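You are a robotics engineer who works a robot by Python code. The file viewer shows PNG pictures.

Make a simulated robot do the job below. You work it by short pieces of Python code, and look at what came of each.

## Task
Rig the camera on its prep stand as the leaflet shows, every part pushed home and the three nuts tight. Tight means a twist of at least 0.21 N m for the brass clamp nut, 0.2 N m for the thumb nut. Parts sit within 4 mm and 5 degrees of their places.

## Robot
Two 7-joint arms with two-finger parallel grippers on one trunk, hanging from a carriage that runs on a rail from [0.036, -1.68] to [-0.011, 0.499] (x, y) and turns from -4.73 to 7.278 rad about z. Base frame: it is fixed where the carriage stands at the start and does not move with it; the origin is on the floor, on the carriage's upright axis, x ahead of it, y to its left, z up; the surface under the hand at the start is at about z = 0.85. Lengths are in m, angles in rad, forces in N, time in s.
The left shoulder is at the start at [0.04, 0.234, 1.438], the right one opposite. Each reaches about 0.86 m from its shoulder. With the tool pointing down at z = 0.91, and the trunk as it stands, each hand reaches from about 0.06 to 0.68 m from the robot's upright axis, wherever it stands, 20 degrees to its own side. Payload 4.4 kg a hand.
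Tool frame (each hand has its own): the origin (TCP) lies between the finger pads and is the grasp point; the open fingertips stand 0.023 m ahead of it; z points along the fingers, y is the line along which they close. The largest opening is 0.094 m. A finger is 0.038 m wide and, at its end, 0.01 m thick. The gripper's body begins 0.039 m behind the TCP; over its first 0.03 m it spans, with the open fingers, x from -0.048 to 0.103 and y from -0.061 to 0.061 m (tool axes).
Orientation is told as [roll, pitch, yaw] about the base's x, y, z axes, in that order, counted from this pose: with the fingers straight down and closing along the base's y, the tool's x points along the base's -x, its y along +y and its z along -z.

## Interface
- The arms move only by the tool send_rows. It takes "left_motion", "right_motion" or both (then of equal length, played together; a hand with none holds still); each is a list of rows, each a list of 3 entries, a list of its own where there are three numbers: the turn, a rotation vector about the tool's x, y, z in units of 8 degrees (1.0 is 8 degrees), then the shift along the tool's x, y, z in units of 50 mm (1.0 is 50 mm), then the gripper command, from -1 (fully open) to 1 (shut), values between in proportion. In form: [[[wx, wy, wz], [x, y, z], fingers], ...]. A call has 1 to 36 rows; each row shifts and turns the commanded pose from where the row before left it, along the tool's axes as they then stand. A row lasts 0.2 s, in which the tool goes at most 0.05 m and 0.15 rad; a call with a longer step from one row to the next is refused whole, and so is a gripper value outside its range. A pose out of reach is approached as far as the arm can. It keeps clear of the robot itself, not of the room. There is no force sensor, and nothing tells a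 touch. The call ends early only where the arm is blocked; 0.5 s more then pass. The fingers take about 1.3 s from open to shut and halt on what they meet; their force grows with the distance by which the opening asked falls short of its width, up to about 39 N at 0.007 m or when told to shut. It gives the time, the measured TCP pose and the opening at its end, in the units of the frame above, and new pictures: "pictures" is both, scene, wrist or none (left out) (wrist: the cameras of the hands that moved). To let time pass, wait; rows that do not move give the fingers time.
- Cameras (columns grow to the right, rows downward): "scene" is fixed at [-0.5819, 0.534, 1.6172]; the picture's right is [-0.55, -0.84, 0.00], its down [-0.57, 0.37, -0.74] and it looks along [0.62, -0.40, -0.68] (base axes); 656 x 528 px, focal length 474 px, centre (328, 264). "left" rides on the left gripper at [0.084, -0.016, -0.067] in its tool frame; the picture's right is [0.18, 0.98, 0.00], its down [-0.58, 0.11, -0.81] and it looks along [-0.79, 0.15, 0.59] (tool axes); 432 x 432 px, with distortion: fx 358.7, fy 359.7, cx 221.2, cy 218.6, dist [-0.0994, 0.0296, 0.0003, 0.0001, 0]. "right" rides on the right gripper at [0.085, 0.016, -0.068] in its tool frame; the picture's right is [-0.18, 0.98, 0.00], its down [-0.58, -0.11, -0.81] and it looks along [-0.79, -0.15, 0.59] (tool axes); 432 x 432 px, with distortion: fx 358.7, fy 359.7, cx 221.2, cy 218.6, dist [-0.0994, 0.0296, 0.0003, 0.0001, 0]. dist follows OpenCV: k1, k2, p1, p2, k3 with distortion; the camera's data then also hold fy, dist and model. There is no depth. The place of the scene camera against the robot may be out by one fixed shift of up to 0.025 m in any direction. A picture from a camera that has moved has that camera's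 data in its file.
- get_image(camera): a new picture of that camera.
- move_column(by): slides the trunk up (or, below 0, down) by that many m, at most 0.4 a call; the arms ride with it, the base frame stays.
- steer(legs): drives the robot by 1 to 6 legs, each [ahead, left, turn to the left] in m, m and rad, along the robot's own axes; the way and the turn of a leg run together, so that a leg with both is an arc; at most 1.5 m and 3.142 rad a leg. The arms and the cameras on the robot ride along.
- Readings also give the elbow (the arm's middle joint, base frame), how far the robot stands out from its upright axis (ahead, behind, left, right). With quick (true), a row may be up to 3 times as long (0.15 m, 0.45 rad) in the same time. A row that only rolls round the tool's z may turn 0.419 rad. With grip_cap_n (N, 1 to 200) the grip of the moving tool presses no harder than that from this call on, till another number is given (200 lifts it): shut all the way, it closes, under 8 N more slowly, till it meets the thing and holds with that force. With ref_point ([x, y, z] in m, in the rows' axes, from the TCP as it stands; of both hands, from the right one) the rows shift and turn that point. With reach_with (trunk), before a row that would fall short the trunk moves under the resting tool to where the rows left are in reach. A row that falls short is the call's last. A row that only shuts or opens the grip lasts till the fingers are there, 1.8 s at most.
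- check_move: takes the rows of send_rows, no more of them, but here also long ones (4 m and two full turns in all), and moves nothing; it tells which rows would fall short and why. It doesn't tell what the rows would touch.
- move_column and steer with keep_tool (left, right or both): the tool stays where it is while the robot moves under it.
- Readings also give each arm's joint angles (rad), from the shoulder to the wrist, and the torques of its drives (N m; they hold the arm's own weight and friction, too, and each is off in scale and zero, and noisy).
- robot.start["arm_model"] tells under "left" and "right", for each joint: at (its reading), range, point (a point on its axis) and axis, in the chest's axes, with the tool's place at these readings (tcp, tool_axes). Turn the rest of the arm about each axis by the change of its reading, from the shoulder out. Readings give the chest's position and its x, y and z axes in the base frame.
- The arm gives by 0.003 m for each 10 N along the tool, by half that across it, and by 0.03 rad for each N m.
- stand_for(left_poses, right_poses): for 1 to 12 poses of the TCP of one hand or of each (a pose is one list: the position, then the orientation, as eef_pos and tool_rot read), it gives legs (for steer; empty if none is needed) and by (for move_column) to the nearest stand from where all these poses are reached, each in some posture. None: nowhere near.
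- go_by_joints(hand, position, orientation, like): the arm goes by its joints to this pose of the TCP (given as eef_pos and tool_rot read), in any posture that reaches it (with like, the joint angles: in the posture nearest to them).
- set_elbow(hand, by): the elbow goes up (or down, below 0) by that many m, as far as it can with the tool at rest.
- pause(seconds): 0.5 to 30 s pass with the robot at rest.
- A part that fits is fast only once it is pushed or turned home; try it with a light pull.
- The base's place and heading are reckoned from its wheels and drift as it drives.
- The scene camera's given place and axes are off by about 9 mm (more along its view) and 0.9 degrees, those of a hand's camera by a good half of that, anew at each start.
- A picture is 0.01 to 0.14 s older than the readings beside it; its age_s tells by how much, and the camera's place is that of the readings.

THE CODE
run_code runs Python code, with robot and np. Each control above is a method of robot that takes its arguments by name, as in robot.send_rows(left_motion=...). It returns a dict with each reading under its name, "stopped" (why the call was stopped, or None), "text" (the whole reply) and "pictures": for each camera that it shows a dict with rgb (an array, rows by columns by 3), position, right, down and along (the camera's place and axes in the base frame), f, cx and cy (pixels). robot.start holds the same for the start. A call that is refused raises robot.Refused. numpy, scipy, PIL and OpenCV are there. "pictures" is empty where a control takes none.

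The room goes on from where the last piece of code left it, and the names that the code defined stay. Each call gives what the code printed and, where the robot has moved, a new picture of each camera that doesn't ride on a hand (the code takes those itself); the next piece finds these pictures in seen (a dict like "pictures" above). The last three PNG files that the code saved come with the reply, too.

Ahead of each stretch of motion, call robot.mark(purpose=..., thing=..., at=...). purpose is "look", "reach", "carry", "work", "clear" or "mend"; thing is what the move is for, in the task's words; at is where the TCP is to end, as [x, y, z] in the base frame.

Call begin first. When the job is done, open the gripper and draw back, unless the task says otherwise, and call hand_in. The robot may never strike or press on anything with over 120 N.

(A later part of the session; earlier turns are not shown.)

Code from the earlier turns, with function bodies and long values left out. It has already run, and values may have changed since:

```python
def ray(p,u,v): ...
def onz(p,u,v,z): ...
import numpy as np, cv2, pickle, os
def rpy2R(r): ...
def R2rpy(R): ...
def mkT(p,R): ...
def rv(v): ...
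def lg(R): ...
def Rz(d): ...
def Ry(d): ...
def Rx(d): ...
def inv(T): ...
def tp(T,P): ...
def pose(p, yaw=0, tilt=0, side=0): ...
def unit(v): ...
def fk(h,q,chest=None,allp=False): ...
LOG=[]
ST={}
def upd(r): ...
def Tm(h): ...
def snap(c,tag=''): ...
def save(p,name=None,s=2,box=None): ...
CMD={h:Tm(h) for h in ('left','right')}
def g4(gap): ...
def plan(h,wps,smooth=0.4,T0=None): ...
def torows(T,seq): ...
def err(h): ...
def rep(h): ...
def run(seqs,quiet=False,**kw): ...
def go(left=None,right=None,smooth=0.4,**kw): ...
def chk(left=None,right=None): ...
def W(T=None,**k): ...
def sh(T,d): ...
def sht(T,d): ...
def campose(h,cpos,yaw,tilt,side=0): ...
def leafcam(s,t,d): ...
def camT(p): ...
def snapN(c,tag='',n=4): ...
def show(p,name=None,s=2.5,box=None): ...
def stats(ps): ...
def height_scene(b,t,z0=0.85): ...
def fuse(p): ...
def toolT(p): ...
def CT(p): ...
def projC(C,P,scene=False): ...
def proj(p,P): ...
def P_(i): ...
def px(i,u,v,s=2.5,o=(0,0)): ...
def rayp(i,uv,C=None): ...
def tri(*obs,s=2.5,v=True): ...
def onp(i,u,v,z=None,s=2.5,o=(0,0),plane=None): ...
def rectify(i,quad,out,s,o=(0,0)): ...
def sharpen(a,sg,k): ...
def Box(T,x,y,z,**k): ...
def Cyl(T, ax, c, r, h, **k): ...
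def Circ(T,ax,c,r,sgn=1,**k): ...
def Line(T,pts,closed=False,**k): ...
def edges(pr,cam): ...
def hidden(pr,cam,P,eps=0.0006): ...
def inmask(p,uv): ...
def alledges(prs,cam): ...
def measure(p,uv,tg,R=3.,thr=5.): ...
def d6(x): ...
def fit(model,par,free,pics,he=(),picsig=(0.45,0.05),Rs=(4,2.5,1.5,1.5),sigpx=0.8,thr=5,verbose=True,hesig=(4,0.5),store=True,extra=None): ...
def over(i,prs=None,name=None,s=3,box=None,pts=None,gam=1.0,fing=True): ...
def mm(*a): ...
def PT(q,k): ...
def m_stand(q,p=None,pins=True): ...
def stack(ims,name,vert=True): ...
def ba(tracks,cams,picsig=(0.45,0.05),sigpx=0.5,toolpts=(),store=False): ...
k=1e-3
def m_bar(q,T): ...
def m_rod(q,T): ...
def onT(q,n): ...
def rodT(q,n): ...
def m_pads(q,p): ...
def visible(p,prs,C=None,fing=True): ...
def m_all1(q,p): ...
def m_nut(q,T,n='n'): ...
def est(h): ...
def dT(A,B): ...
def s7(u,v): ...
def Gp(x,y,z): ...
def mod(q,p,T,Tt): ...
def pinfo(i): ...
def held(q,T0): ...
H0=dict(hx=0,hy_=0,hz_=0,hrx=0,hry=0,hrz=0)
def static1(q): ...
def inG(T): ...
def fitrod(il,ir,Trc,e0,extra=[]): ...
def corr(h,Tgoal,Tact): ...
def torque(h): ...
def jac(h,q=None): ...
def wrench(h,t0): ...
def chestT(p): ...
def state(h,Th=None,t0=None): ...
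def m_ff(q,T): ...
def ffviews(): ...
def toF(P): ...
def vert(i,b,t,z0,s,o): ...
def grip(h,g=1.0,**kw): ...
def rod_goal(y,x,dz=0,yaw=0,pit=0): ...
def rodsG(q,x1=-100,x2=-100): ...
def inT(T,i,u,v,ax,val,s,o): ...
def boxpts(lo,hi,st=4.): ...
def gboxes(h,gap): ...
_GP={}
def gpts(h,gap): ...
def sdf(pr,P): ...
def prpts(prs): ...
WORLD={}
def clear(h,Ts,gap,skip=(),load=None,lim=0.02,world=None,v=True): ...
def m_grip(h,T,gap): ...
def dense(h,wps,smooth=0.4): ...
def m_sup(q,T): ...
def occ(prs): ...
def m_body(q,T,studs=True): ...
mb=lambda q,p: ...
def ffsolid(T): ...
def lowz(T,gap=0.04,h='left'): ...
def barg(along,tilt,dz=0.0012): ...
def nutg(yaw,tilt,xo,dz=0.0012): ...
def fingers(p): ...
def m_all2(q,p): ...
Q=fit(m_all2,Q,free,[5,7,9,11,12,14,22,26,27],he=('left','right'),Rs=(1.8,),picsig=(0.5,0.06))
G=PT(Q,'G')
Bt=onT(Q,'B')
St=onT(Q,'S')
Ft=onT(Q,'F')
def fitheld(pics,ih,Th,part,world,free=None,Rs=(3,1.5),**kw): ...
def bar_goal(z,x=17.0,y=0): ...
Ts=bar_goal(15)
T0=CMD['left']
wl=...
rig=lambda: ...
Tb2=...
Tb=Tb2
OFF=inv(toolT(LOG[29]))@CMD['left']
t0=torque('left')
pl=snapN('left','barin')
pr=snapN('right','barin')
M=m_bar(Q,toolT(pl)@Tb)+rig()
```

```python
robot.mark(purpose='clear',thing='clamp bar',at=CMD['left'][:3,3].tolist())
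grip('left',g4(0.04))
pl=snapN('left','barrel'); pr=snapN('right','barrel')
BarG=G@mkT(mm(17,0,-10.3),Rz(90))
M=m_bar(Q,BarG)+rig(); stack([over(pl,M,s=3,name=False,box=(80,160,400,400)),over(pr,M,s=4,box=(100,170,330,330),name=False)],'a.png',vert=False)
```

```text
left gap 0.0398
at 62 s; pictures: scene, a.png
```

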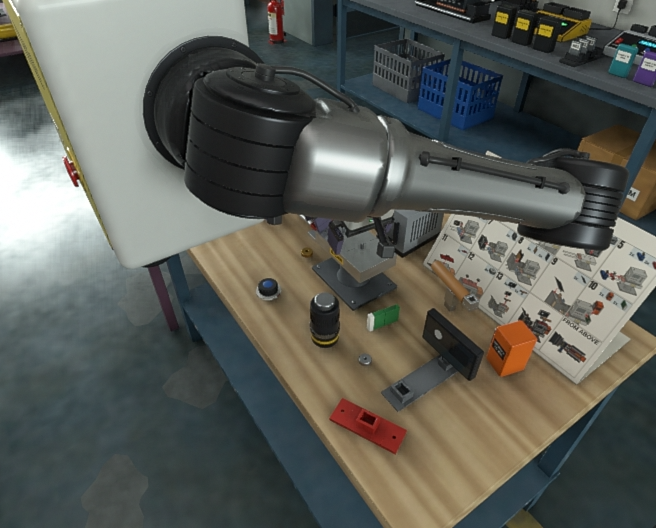

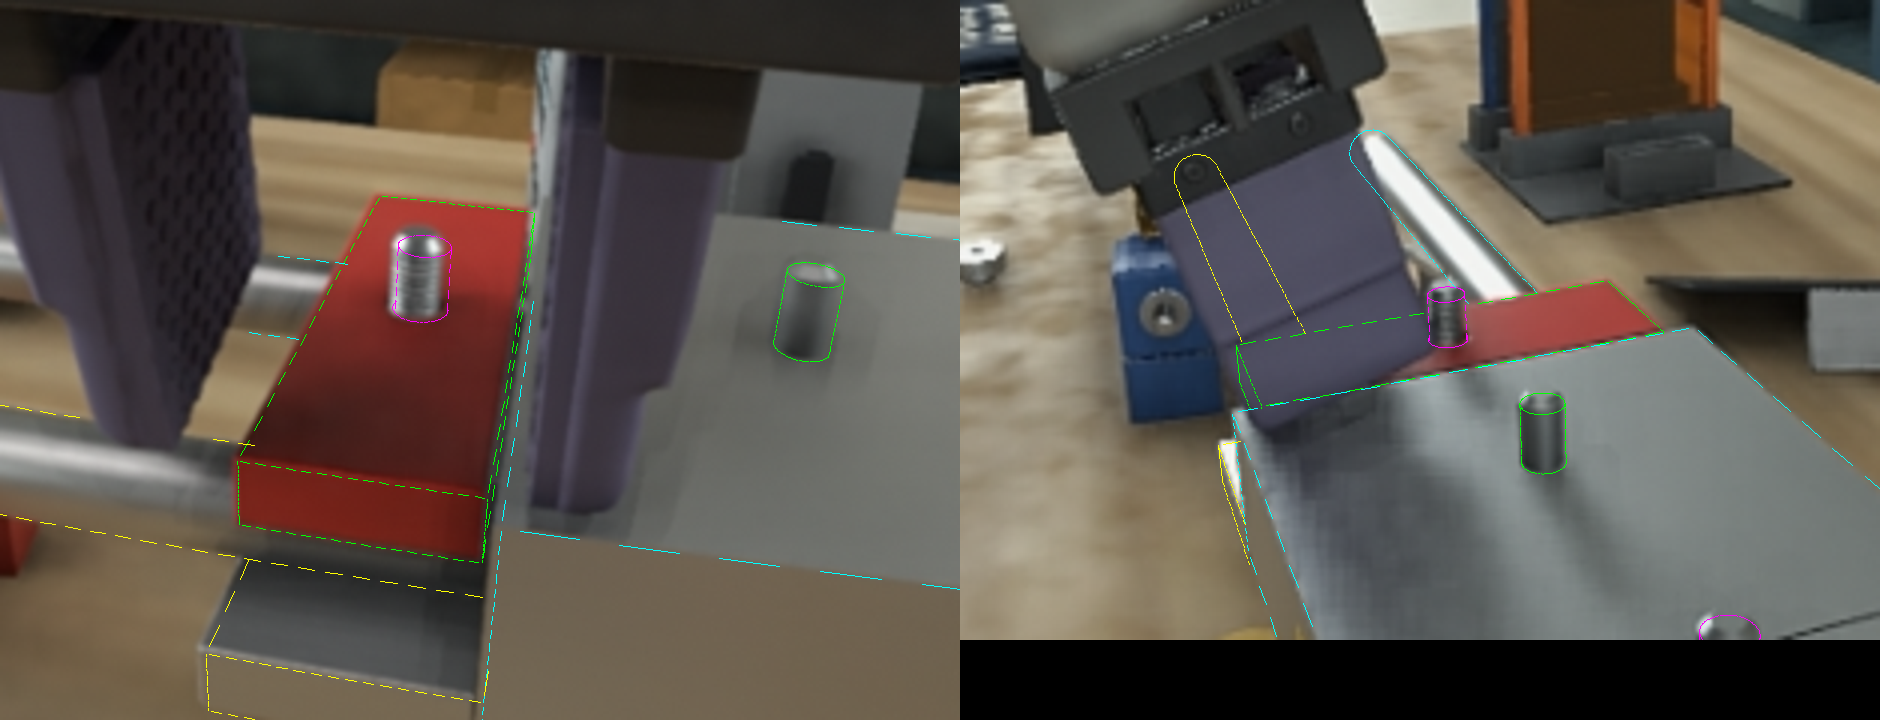

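```python
WORLD['bar']=m_bar(Q,BarG); WORLD.pop('rhand')
CMD['right']=sh(CMD['right'],mm(-0.5,0.5,0.9))
Nt=onT(Q,'N')
def nutg(c,yaw,tilt,xo,dz=0.0012):
    T=pose([c[0],c[1],.87],yaw,tilt); T=sh(T,Rz(yaw)@mm(xo,0,0)); return sh(T,[0,0,Q['tz']*k+dz-lowz(T)])
Tg=nutg(Nt[:3,3],80,-47,4); print('nut in tool',tp(inv(Tg),mm(Q['Nx'],Q['Ny'],858.5))*1e3); clear('right',Tg,0.044,skip=('nut',))
Tpre=sh(sht(Tg,[0,0,-.04]),[0,0.008,0])
T0=CMD['left']; TLo=pose([0.365,-0.065,1.06],-218,16)
wl=[W(sh(T0,[0,0,.04]),v=0.12),W(pose([0.28,0.02,1.07],-140,15),g=-1),W(TLo)]
wr=[W(t=0.8),W(pose([0.06,0.15,1.07],25,-5),g=g4(0.044)),W(pose([0.17,0.2,1.0],65,-35)),W(sh(sht(Tpre,[0,0,-.04]),[0,.015,0])),W(Tpre,v=0.1)]
clear('left',dense('left',wl)[3:],0.06); clear('right',dense('right',wr),0.05,skip=('nut',)); chk(wl,wr)
def armgap(wl,wr,gl=0.06,gr=0.06):
    a=plan('left',wl) if wl else [(CMD['left'],0)]; b=plan('right',wr) if wr else [(CMD['right'],0)]; n=max(len(a),len(b)); a=a+a[-1:]*(n-len(a)); b=b+b[-1:]*(n-len(b))
    print('hands apart mm',[ (clear('left',A[0],gl,world={'r':m_grip('right',B[0],gr)},lim=.1,v=False) or [(100,)])[0][0] for A,B in zip(a,b)])
armgap(wl,wr)
```

```text
nut in tool [-13.4357   0.      17.9983]
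  clear: cam/bar 0.9, tip+/table 1.0, tip-/table 1.0, cam/stand 5.4, cam/rods 10.4, rail/stand 12.9, fin+/stand 16.1, fin+/table 16.3, fin-/table 16.3
  clear: 
  clear: 
left 21 rows: every row is in reach
right 23 rows: right hand would fall short: row 11, 12, 13, 14, 15, 16, 17, 18, 19, 20 (row 11: the arm would meet the other arm; short by 0.006 m and 0.035 rad; the last pose is in reach with the trunk moved by -0.55 m; with reach_with the robot looks for a place from which the rows are in reach)
hands apart mm [77.7, 78.0, 85.7, 100, 100, 100, 100, 100, 100, 100, 100, 100, 100, 100, 100, 100, 100, 100, 100, 100, 100, 100, 100]
at 62 s; pictures: scene
```

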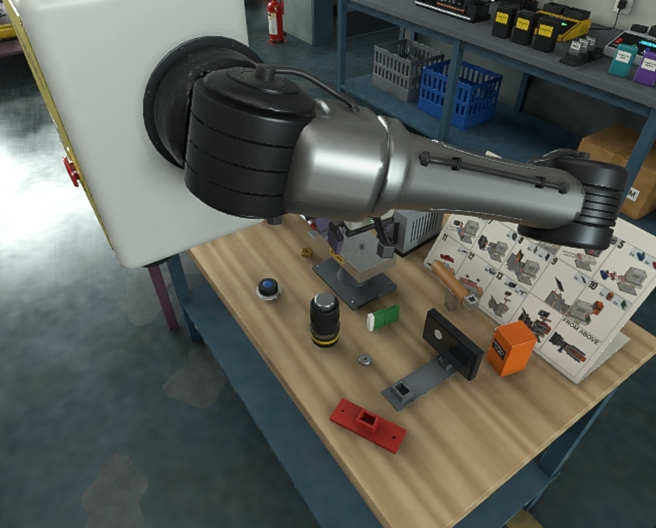

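```python
def chk(left=None,right=None,smooth=0.4):
    s={h:plan(h,w,smooth) for h,w in (('left',left),('right',right)) if w is not None}
    n=max(len(v) for v in s.values()); kk=int(np.ceil(n/36))
    a={h+'_motion':torows(CMD[h],(v+v[-1:]*(n-len(v)))[::-1][::kk][::-1]) for h,v in s.items()}
    print(n,'rows:',robot.check_move(**a)['text'])
Tg=nutg(Nt[:3,3],80,-51,7); print('nut in tool',tp(inv(Tg),mm(Q['Nx'],Q['Ny'],858.5))*1e3); clear('right',Tg,0.044,skip=('nut',))
Tpre=sh(sht(Tg,[0,0,-.035]),[0,0.008,0])
wr=[W(t=0.8),W(pose([0.06,0.15,1.07],25,-5),g=g4(0.044)),W(pose([0.17,0.2,1.0],65,-38)),W(sh(sht(Tpre,[0,0,-.04]),[0,.015,0])),W(Tpre,v=0.1)]
clear('right',dense('right',wr),0.05,skip=('nut',)); chk(wl,wr); chk(wl,wr+[W(Tg)])
```

```text
nut in tool [-12.5051   0.      19.1338]
  clear: tip+/table 1.0, tip-/table 1.0, cam/bar 7.1, cam/stand 8.7, fin+/table 15.1, fin-/table 15.1, cam/rods 16.5, tip+/stand 17.1, rail/stand 19.1
  clear: 
23 rows: right hand would fall short: row 17, 18, 19, 20 (row 17: the arm would meet the robot's body; short by 0.02 m and 0.105 rad; no clear posture reaches the last pose from here; with reach_with the robot looks for a place from which the rows are in reach)
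24 rows: right hand would fall short: row 17, 18, 19, 20 (row 17: the arm would meet the robot's body; short by 0.023 m and 0.122 rad; the last pose is in reach with the trunk moved by -0.5 m; with reach_with the robot looks for a place from which the rows are in reach)
at 62 s; pictures: scene
```

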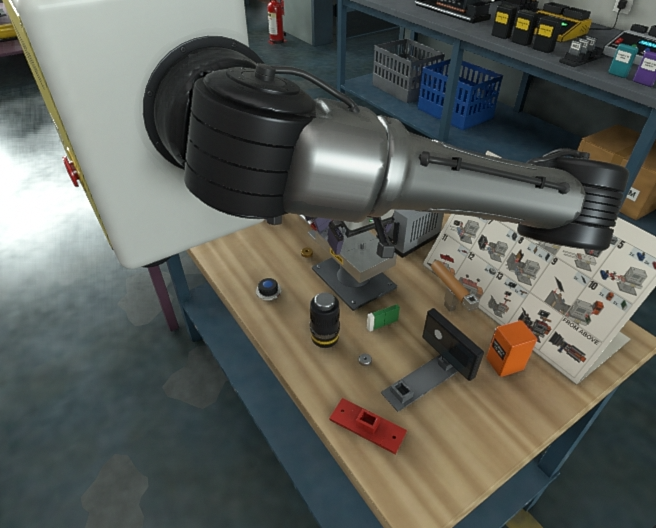

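```python
for yaw in (-265,-280,-290):
    Tg=nutg(Nt[:3,3],yaw,-50,6); Tpre=sh(sht(Tg,[0,0,-.035]),[0,0.008,0]); print(yaw); clear('left',Tg,0.044,skip=('nut',))
    wl=[W(sh(T0,[0,0,.04]),v=0.12),W(pose([0.23,0.13,1.06],-160,0),g=g4(0.044)),W(pose([0.24,0.19,1.02],-235,-20)),W(sh(sht(Tpre,[0,0,-.04]),[0,.015,0])),W(Tpre,v=0.1)]
    chk(wl+[W(Tg)])
for yaw in (70,):
    Tg=nutg(Nt[:3,3],yaw,-50,6); Tpre=sh(sht(Tg,[0,0,-.035]),[0,0.008,0]); print(yaw)
    wl=[W(sh(T0,[0,0,.04]),v=0.12),W(pose([0.25,0.13,1.06],-30,0),g=g4(0.044)),W(pose([0.25,0.19,1.02],35,-20)),W(sh(sht(Tpre,[0,0,-.04]),[0,.015,0])),W(Tpre,v=0.1)]
    chk(wl+[W(Tg)])
over(30,None,s=6,box=(0,130,260,300),gam=.6)
```

```text
-265
  clear: tip+/table 1.0, tip-/table 1.0, cam/bar 6.0, rail/stand 11.1, fin+/stand 13.6, fin+/table 15.4, fin-/table 15.4, cam/rods 16.0, tip+/stand 17.0
33 rows: every row is in reach
-280
  clear: tip+/table 1.0, tip-/table 1.0, cam/bar 7.1, cam/rods 10.2, fin+/table 15.4, fin-/table 15.4, tip+/stand 16.9, rail/stand 17.3, fin+/stand 19.0
34 rows: every row is in reach
-290
  clear: tip+/table 1.0, tip-/table 1.0, cam/rods 6.6, cam/bar 8.2, rail/rods 15.0, body/rods 15.1, fin+/table 15.4, fin-/table 15.4, tip+/stand 17.1
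35 rows: every row is in reach
70
30 rows: every row is in reach
at 62 s; pictures: scene, o30.png
```

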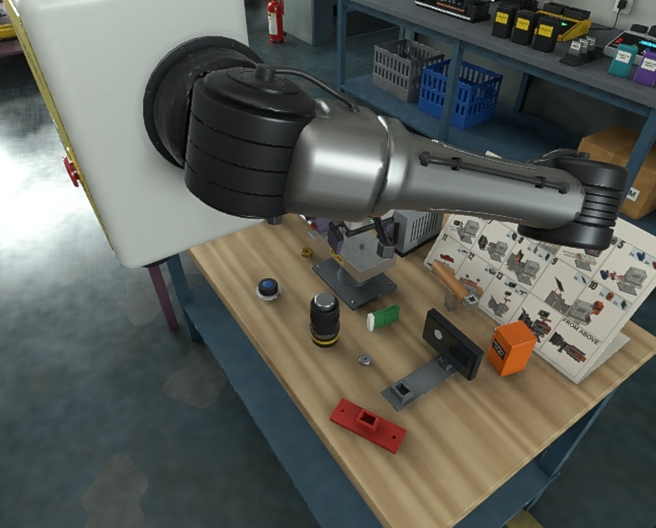

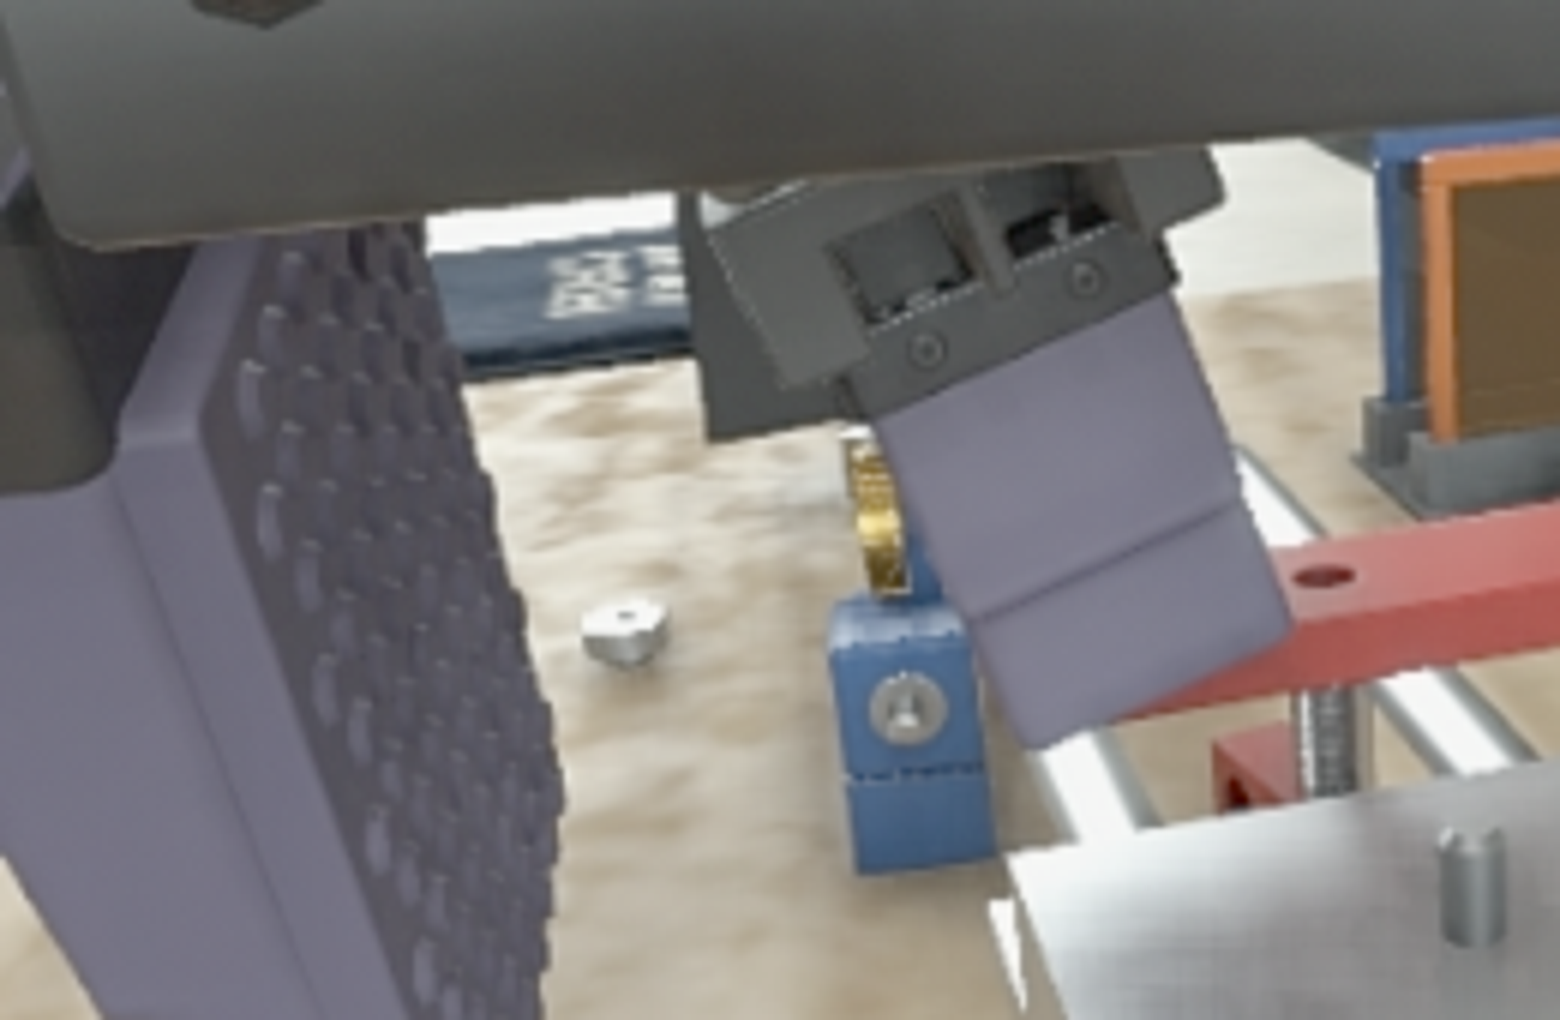

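```python
Tg=nutg(Nt[:3,3],73,-50,6); Tpre=sh(sht(Tg,[0,0,-.03]),[0,0.008,0])
wl=[W(sh(T0,[0,0,.04]),v=0.12),W(pose([0.26,0.13,1.06],-30,0),g=g4(0.044)),W(pose([0.255,0.19,1.02],35,-22)),W(sh(sht(Tpre,[0,0,-.04]),[0,.015,0])),W(Tpre,v=0.1)]
TRo3=pose([-0.08,0.07,1.06],-3,20); wr=[W(TRo3,v=0.1)]
clear('left',dense('left',wl)[2:],0.044,skip=('nut',)); armgap(wl,wr); chk(wl,wr)
robot.mark(purpose='reach',thing='brass clamp nut',at=Tg[:3,3].tolist())
r=go(wl,wr)
pl=snapN('left','nutpre'); pr=snapN('right','nutpre'); E=state('left'); print(ST['text'])
M=m_bar(Q,BarG)+rig()+m_nut(Q,Nt); over(pl,M,s=3.5); over(pr,M+[dict(b,occ=False) for b in m_grip('left',E,.044)],s=4)
```

```text
clear: 
hands apart mm [83.4, 97.4, 100, 100, 100, 100, 100, 100, 100, 100, 100, 100, 100, 100, 100, 100, 100, 100, 100, 100, 100, 100, 100, 100, 100, 100, 100, 100, 100, 100]
30 rows: every row is in reach
left pos [0.2068 0.1154 0.9007] err mm [0.5 0.6 1.1] deg [ 0.14 -0.08 -0.02] gap 0.044 q [-0.55  0.04  0.02  1.91  0.48 -0.55  2.57]
right pos [-0.0794  0.0697  1.058 ] err mm [ 0.6 -0.3 -2. ] deg [ 0.05 -0.11 -0.19] gap 0.0941 q [ 1.29  0.61 -2.    2.13  0.98 -0.87  0.17]
left fused-cmd [0.12 0.99 0.5 ] [ 0.11 -0.11 -0.06] part F 
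clock: 70.6
left_eef_pos: [0.2068, 0.1154, 0.9007]
left_tool_rot: [-0.001, 0.87, 1.273]
left_finger_gap: 0.044
left_joint angles: [-0.55, 0.038, 0.017, 1.909, 0.478, -0.553, 2.571]
left_joint torques: [-1.13, -0.37, -2.46, 5.37, 0.07, 0.66, 0.01]
left_elbow: [0.2433, 0.5455, 1.102]
right_eef_pos: [-0.0794, 0.0697, 1.058]
right_tool_rot: [0.001, -0.351, -0.056]
right_finger_gap: 0.0941
right_joint angles: [1.292, 0.613, -1.997, 2.126, 0.979, -0.874, 0.168]
right_joint torques: [16.37, -1.2, 8.53, 2.64, 0.13, 0.35, -0.18]
right_elbow: [-0.4379, 0.0748, 1.337]
left joints allow a turn about the tool's z of: [6.283, -0.698]
right joints allow a turn about the tool's z of: [4.189, -3.84]
trunk travel left (down, up): [-0.575, 0.195]
robot x, y, heading: [-0.0115, 0.4219, -1.578]
stands out: [0.428, 0.191, 0.309, 0.503]
chest position: [-0.0086, 0.4186, 1.4381]
chest axes: [[-0.0056, -1.0, -0.0001], [1.0, -0.0056, 0.0], [0.0, -0.0001, 1.0]]
at 71 s; pictures: scene, o35.png, o36.png
```

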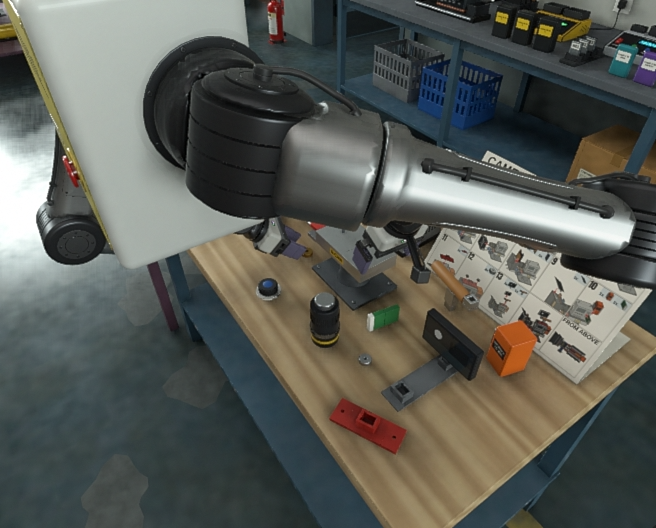

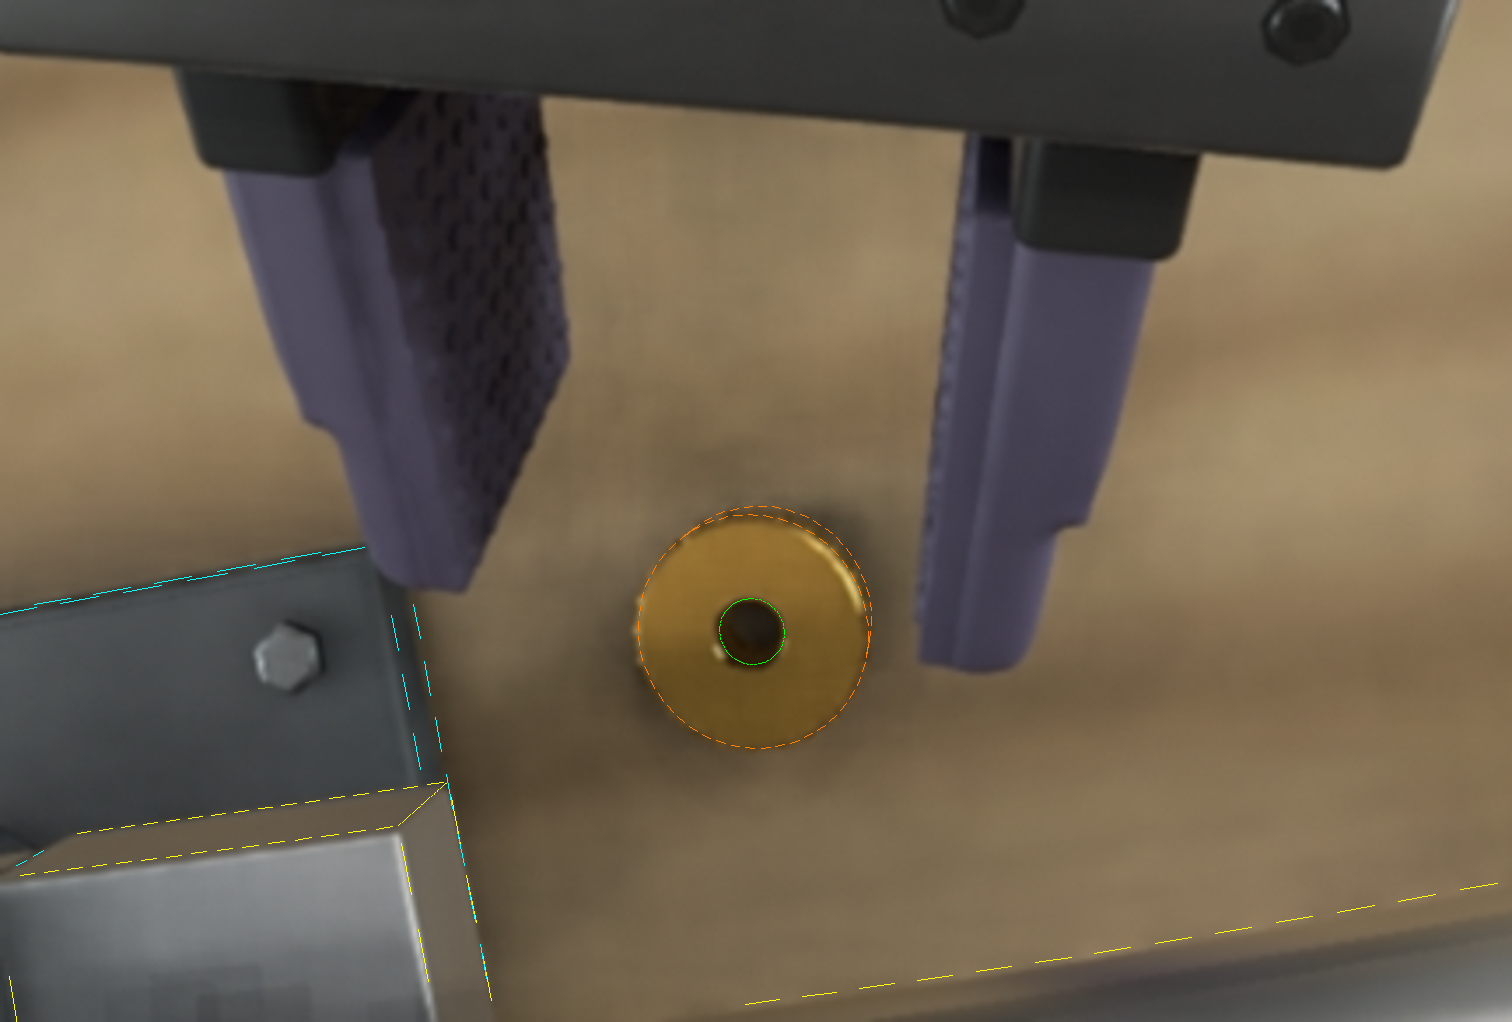

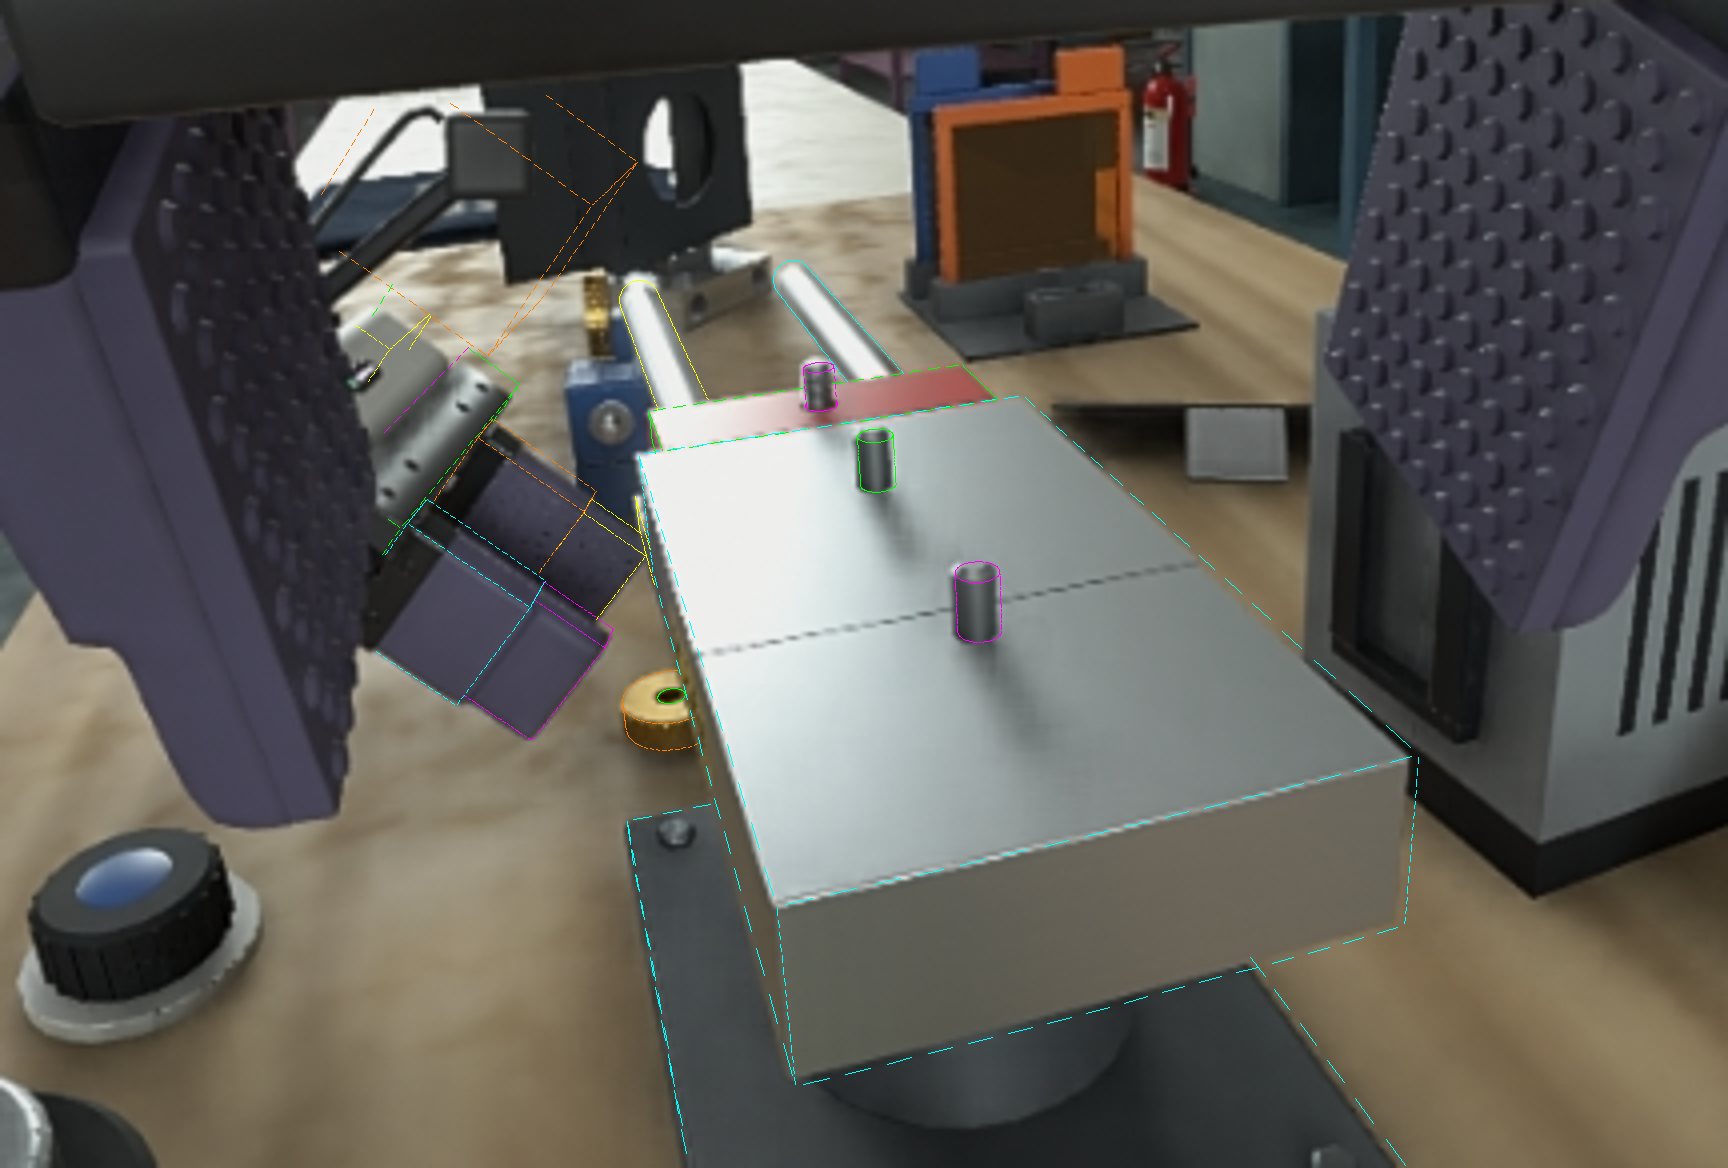

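```python
_gb=gboxes
def gboxes(h,gap):
    B=_gb(h,gap); cy=-18 if h=='left' else 18
    B['cam']=((74,cy-21,-100),(115,cy+21,-55)); B['brk']=((30,cy-15,-135),(95,cy+15,-80)); B.pop('xbox2'); return B
_GP.clear()
r=go(left=[W(sh(Tg,mm(0,-.5,-.2)),v=0.06)]); E=state('left'); print('low',lowz(E)); grip('left')
pl=snapN('left','nutgrip'); E=state('left'); over(pl,m_nut(Q,Nt)+rig(),s=3)
Tn=inv(E)@Nt
NP=mm(262,178,Q['tz']); T0=CMD['left']
Tp=mkT(NP,Rz(-25)@Nt[:3,:3])@inv(Tn)@inv(E)@T0
wl=[W(sh(T0,[0.001,0.003,.006]),v=0.05),W(sh(T0,[0.015,0.045,.012]),v=0.12),W(sh(Tp,[0,0,.010]),v=0.12),W(sh(Tp,[0,0,-.0003]),v=0.04)]
clear('left',dense('left',wl),0.03,skip=('nut','table')); chk(wl)
```

```text
left pos [0.2002 0.0852 0.8788] err mm [ 0.6  0.9 -1.4] deg [ 0.16 -0.01  0.01] gap 0.044 q [-0.46  0.03  0.01  1.8   0.48 -0.54  2.56]
left fused-cmd [ 0.9   1.07 -1.13] [ 0.14 -0.01 -0.06] part F 
low 0.8496599117738688
left gap 0.0277
left fused-cmd [ 0.75  1.   -1.13] [ 0.14 -0.01 -0.11] part F 
  clear: rail/rods 16.3, fin+/stand 18.8, body/rods 19.1
10 rows: every row is in reach
at 73 s; pictures: scene, o37.png
```

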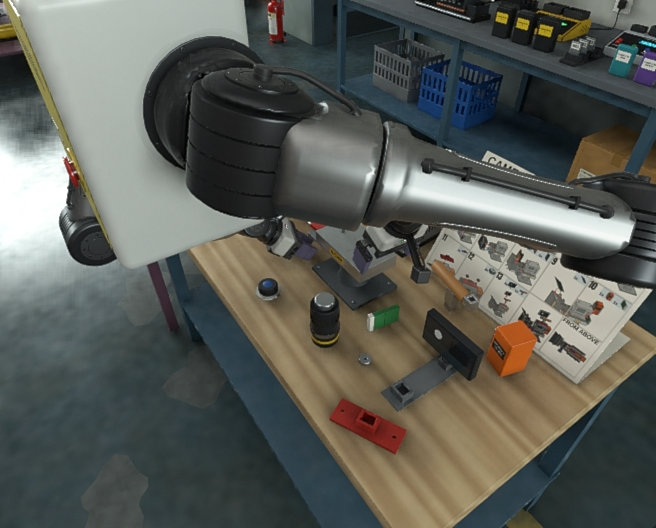

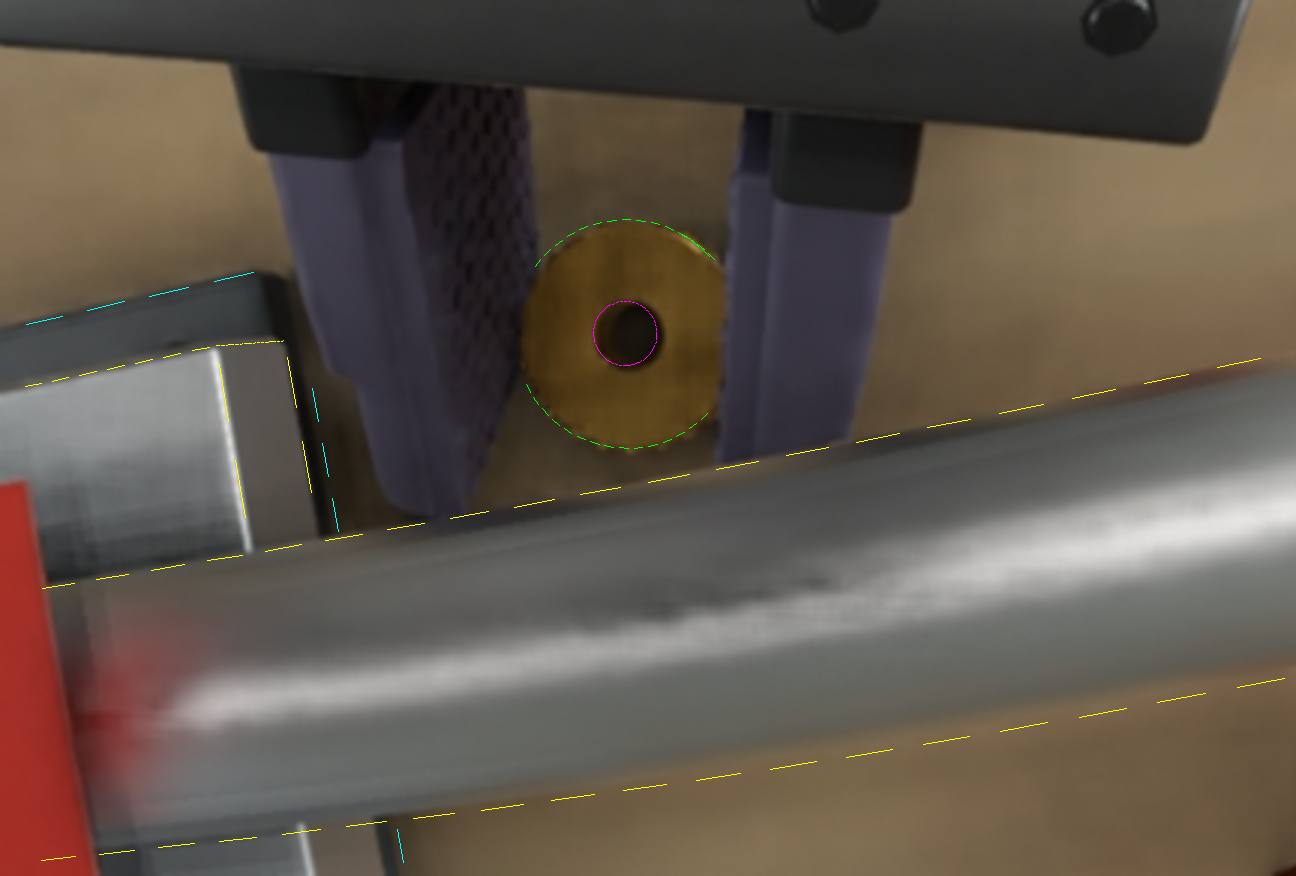

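```python
for yaw in (20,30,40,48):
    Tv=pose(sh(mkT(NP,np.eye(3)),[0,0,.026])[:3,3],yaw,0); print(yaw); clear('left',Tv,0.042,skip=('nut','table'))
robot.mark(purpose='carry',thing='brass clamp nut',at=Tp[:3,3].tolist())
r=go(wl); E=state('left'); print('nut at',(E@Tn)[:3,3])
Nc=(E@Tn)[:3,3].copy(); Nc[2]=Q['tz']*k
YV=25; Tv=pose(Nc+[0,0,.0255],YV,0); T0=CMD['left']
wl=[W(g=g4(0.042),t=0.6),W(sh(T0,[0,0,.005]),v=0.05),W(sh(pose(Nc+[0,0,.036],36,-25),Rz(36)@mm(3,0,0))),W(sh(Tv,[0,0,.006]))]
WORLD['nut']=m_nut(Q,mkT(Nc,np.eye(3)))
clear('left',dense('left',wl)[4:],0.042); chk(wl)
robot.mark(purpose='reach',thing='brass clamp nut',at=Tv[:3,3].tolist())
r=go(wl); pl=snapN('left','nutup'); E=state('left'); over(pl,WORLD['nut'],s=4)
```

```text
20
  clear: cam/stand 19.3
30
  clear: cam/stand 3.7, cam/bar 9.9, cam/rods 16.3
40
  clear: cam/rods 3.5, cam/stand 6.9, cam/bar 12.6
48
  clear: cam/rods -4.0, cam/stand 8.8, cam/bar 14.8, brk/rods 17.1
left pos [0.2653 0.1817 0.8802] err mm [-0.5 -0.3  0.3] deg [-0.41 -0.08 -0.05] gap 0.0277 q [-0.56  0.76 -0.4   1.82  1.2  -0.18  2.24]
left fused-cmd [-0.13  0.68 -0.05] [-0.34 -0.12  0.  ] part F 
nut at [0.2608 0.1779 0.8506]
  clear: tip+/table 4.4, tip-/table 4.6, tip+/nut 5.5, tip-/nut 6.4, cam/stand 11.1, fin+/nut 15.0, fin-/nut 16.1, cam/bar 17.1, fin+/table 19.7
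13 rows: every row is in reach
left pos [0.2619 0.1774 0.8814] err mm [ 1.1 -0.5  0.1] deg [ 0.13 -0.    0.15] gap 0.0418 q [-0.31  0.6  -0.45  1.96  0.37 -1.4   2.6 ]
left fused-cmd [ 0.78 -0.17 -0.2 ] [ 0.14 -0.02  0.2 ] part F
at 78 s; pictures: scene, o38.png
```

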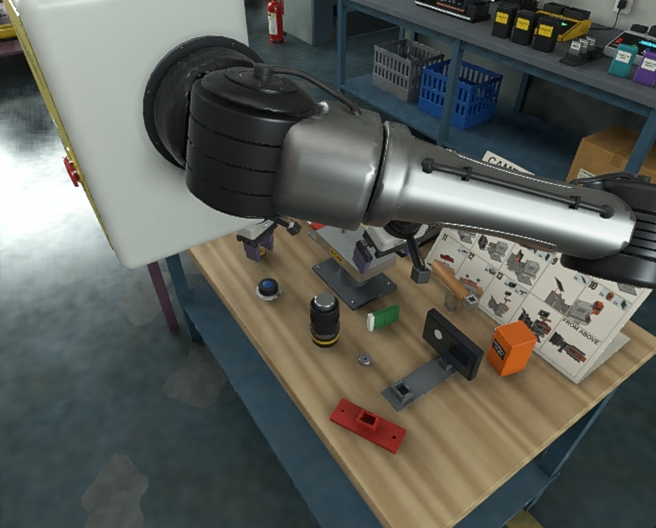

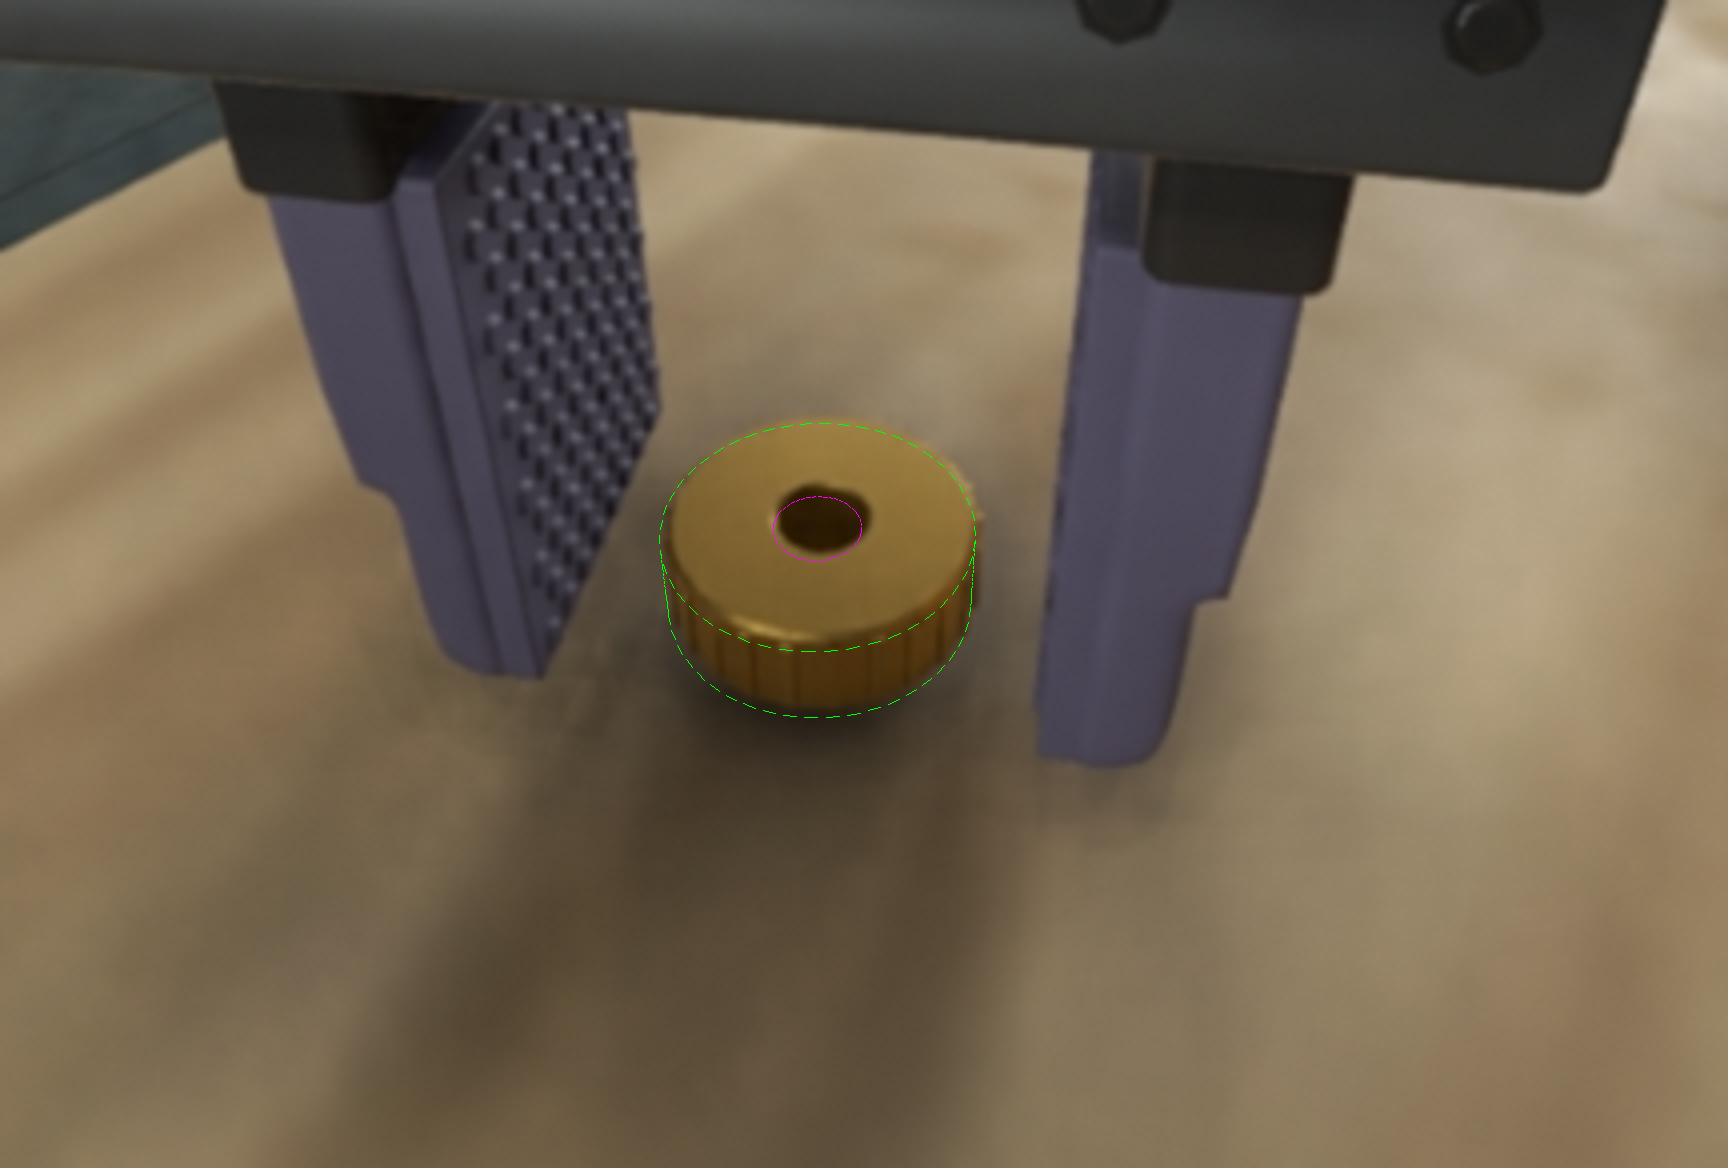

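```python
Q.update(nR=14.7,nh=4.3,nB=3.5)
q=fit(lambda q,p:m_nut(q,mkT(mm(q['x'],q['y'],Q['tz']),np.eye(3))),{**Q,'x':Nc[0]*1e3,'y':Nc[1]*1e3},dict(x=2,y=2,nR=.3,nh=.3,nB=.5),[38],picsig=None,Rs=(4,2,1.5))
Nc=mm(q['x'],q['y'],Q['tz']); OFF=inv(toolT(LOG[38]))@CMD['left']
r=go(left=[W(pose(Nc+[0,0,.0258],YV,0)@OFF,v=0.03)],smooth=0.2); grip('left')
pl=snapN('left','nutgrip2'); E=toolT(pl)
Tn=inv(E)@mkT(Nc,Rz(YV)); Tn[1,3]=0; print(Tn[:3,3])
Tn=fitheld([pl['id']],pl['id'],Tn,lambda T:m_nut(q,T),[],free=dict(hx=1,hy_=.3,hz_=0.4),picsig=None); print('nut in tool',Tn[:3,3]*1e3)
Q.update({n:q[n] for n in('nR','nh','nB')})
over(pl,m_nut(Q,E@Tn),s=4)
YS=55
def nut_goal(z,yaw=YS,x=16.9,y=0): return mkT(Gp(x,y,z),Rz(yaw))@inv(Tn)
Ts=nut_goal(17); T0=CMD['left']
wl=[W(sh(T0,[0.004,0.006,.05]),v=0.15),W(sh(T0,[0,0,.12])),W(sh(Ts,[0.015,0.02,.03])),W(sh(Ts,[0,0,.012]),v=0.12),W(Ts,v=0.05)]
WORLD.pop('nut'); WORLD['rhand']=m_grip('right',CMD['right'],0.094)
clear('left',dense('left',wl),0.03,skip=('table',),load=m_nut(Q,Tn)); chk(wl)
```

```text
x=261.88(0.12) y=178.43(0.10) nR=14.58(0.09) nh=4.36(0.13) nB=3.81(0.28)
 pic 38 n 142 med 0.48 dpose mm [0. 0. 0.] deg [0. 0. 0.]
left pos [0.2616 0.1779 0.8749] err mm [ 0.5 -0.7 -0.9] deg [0.11 0.03 0.29] gap 0.0418 q [-0.31  0.6  -0.45  1.94  0.36 -1.38  2.59]
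left gap 0.0272
[-0.0002  0.      0.0251]
hx=-0.54(0.31) hy_=-0.02(0.13) hz_=-0.19(0.33)
 pic 39 n 88 med 0.3 dpose mm [0. 0. 0.] deg [0. 0. 0.]
nut in tool [ 0.3772 -0.0192 25.267 ]
  clear: cam/stand 13.7, tip+/stand 14.6, tip-/stand 14.7, LOAD/stand 15.3, cam/bar 19.3
12 rows: every row is in reach
at 80 s; pictures: scene, o39.png
```

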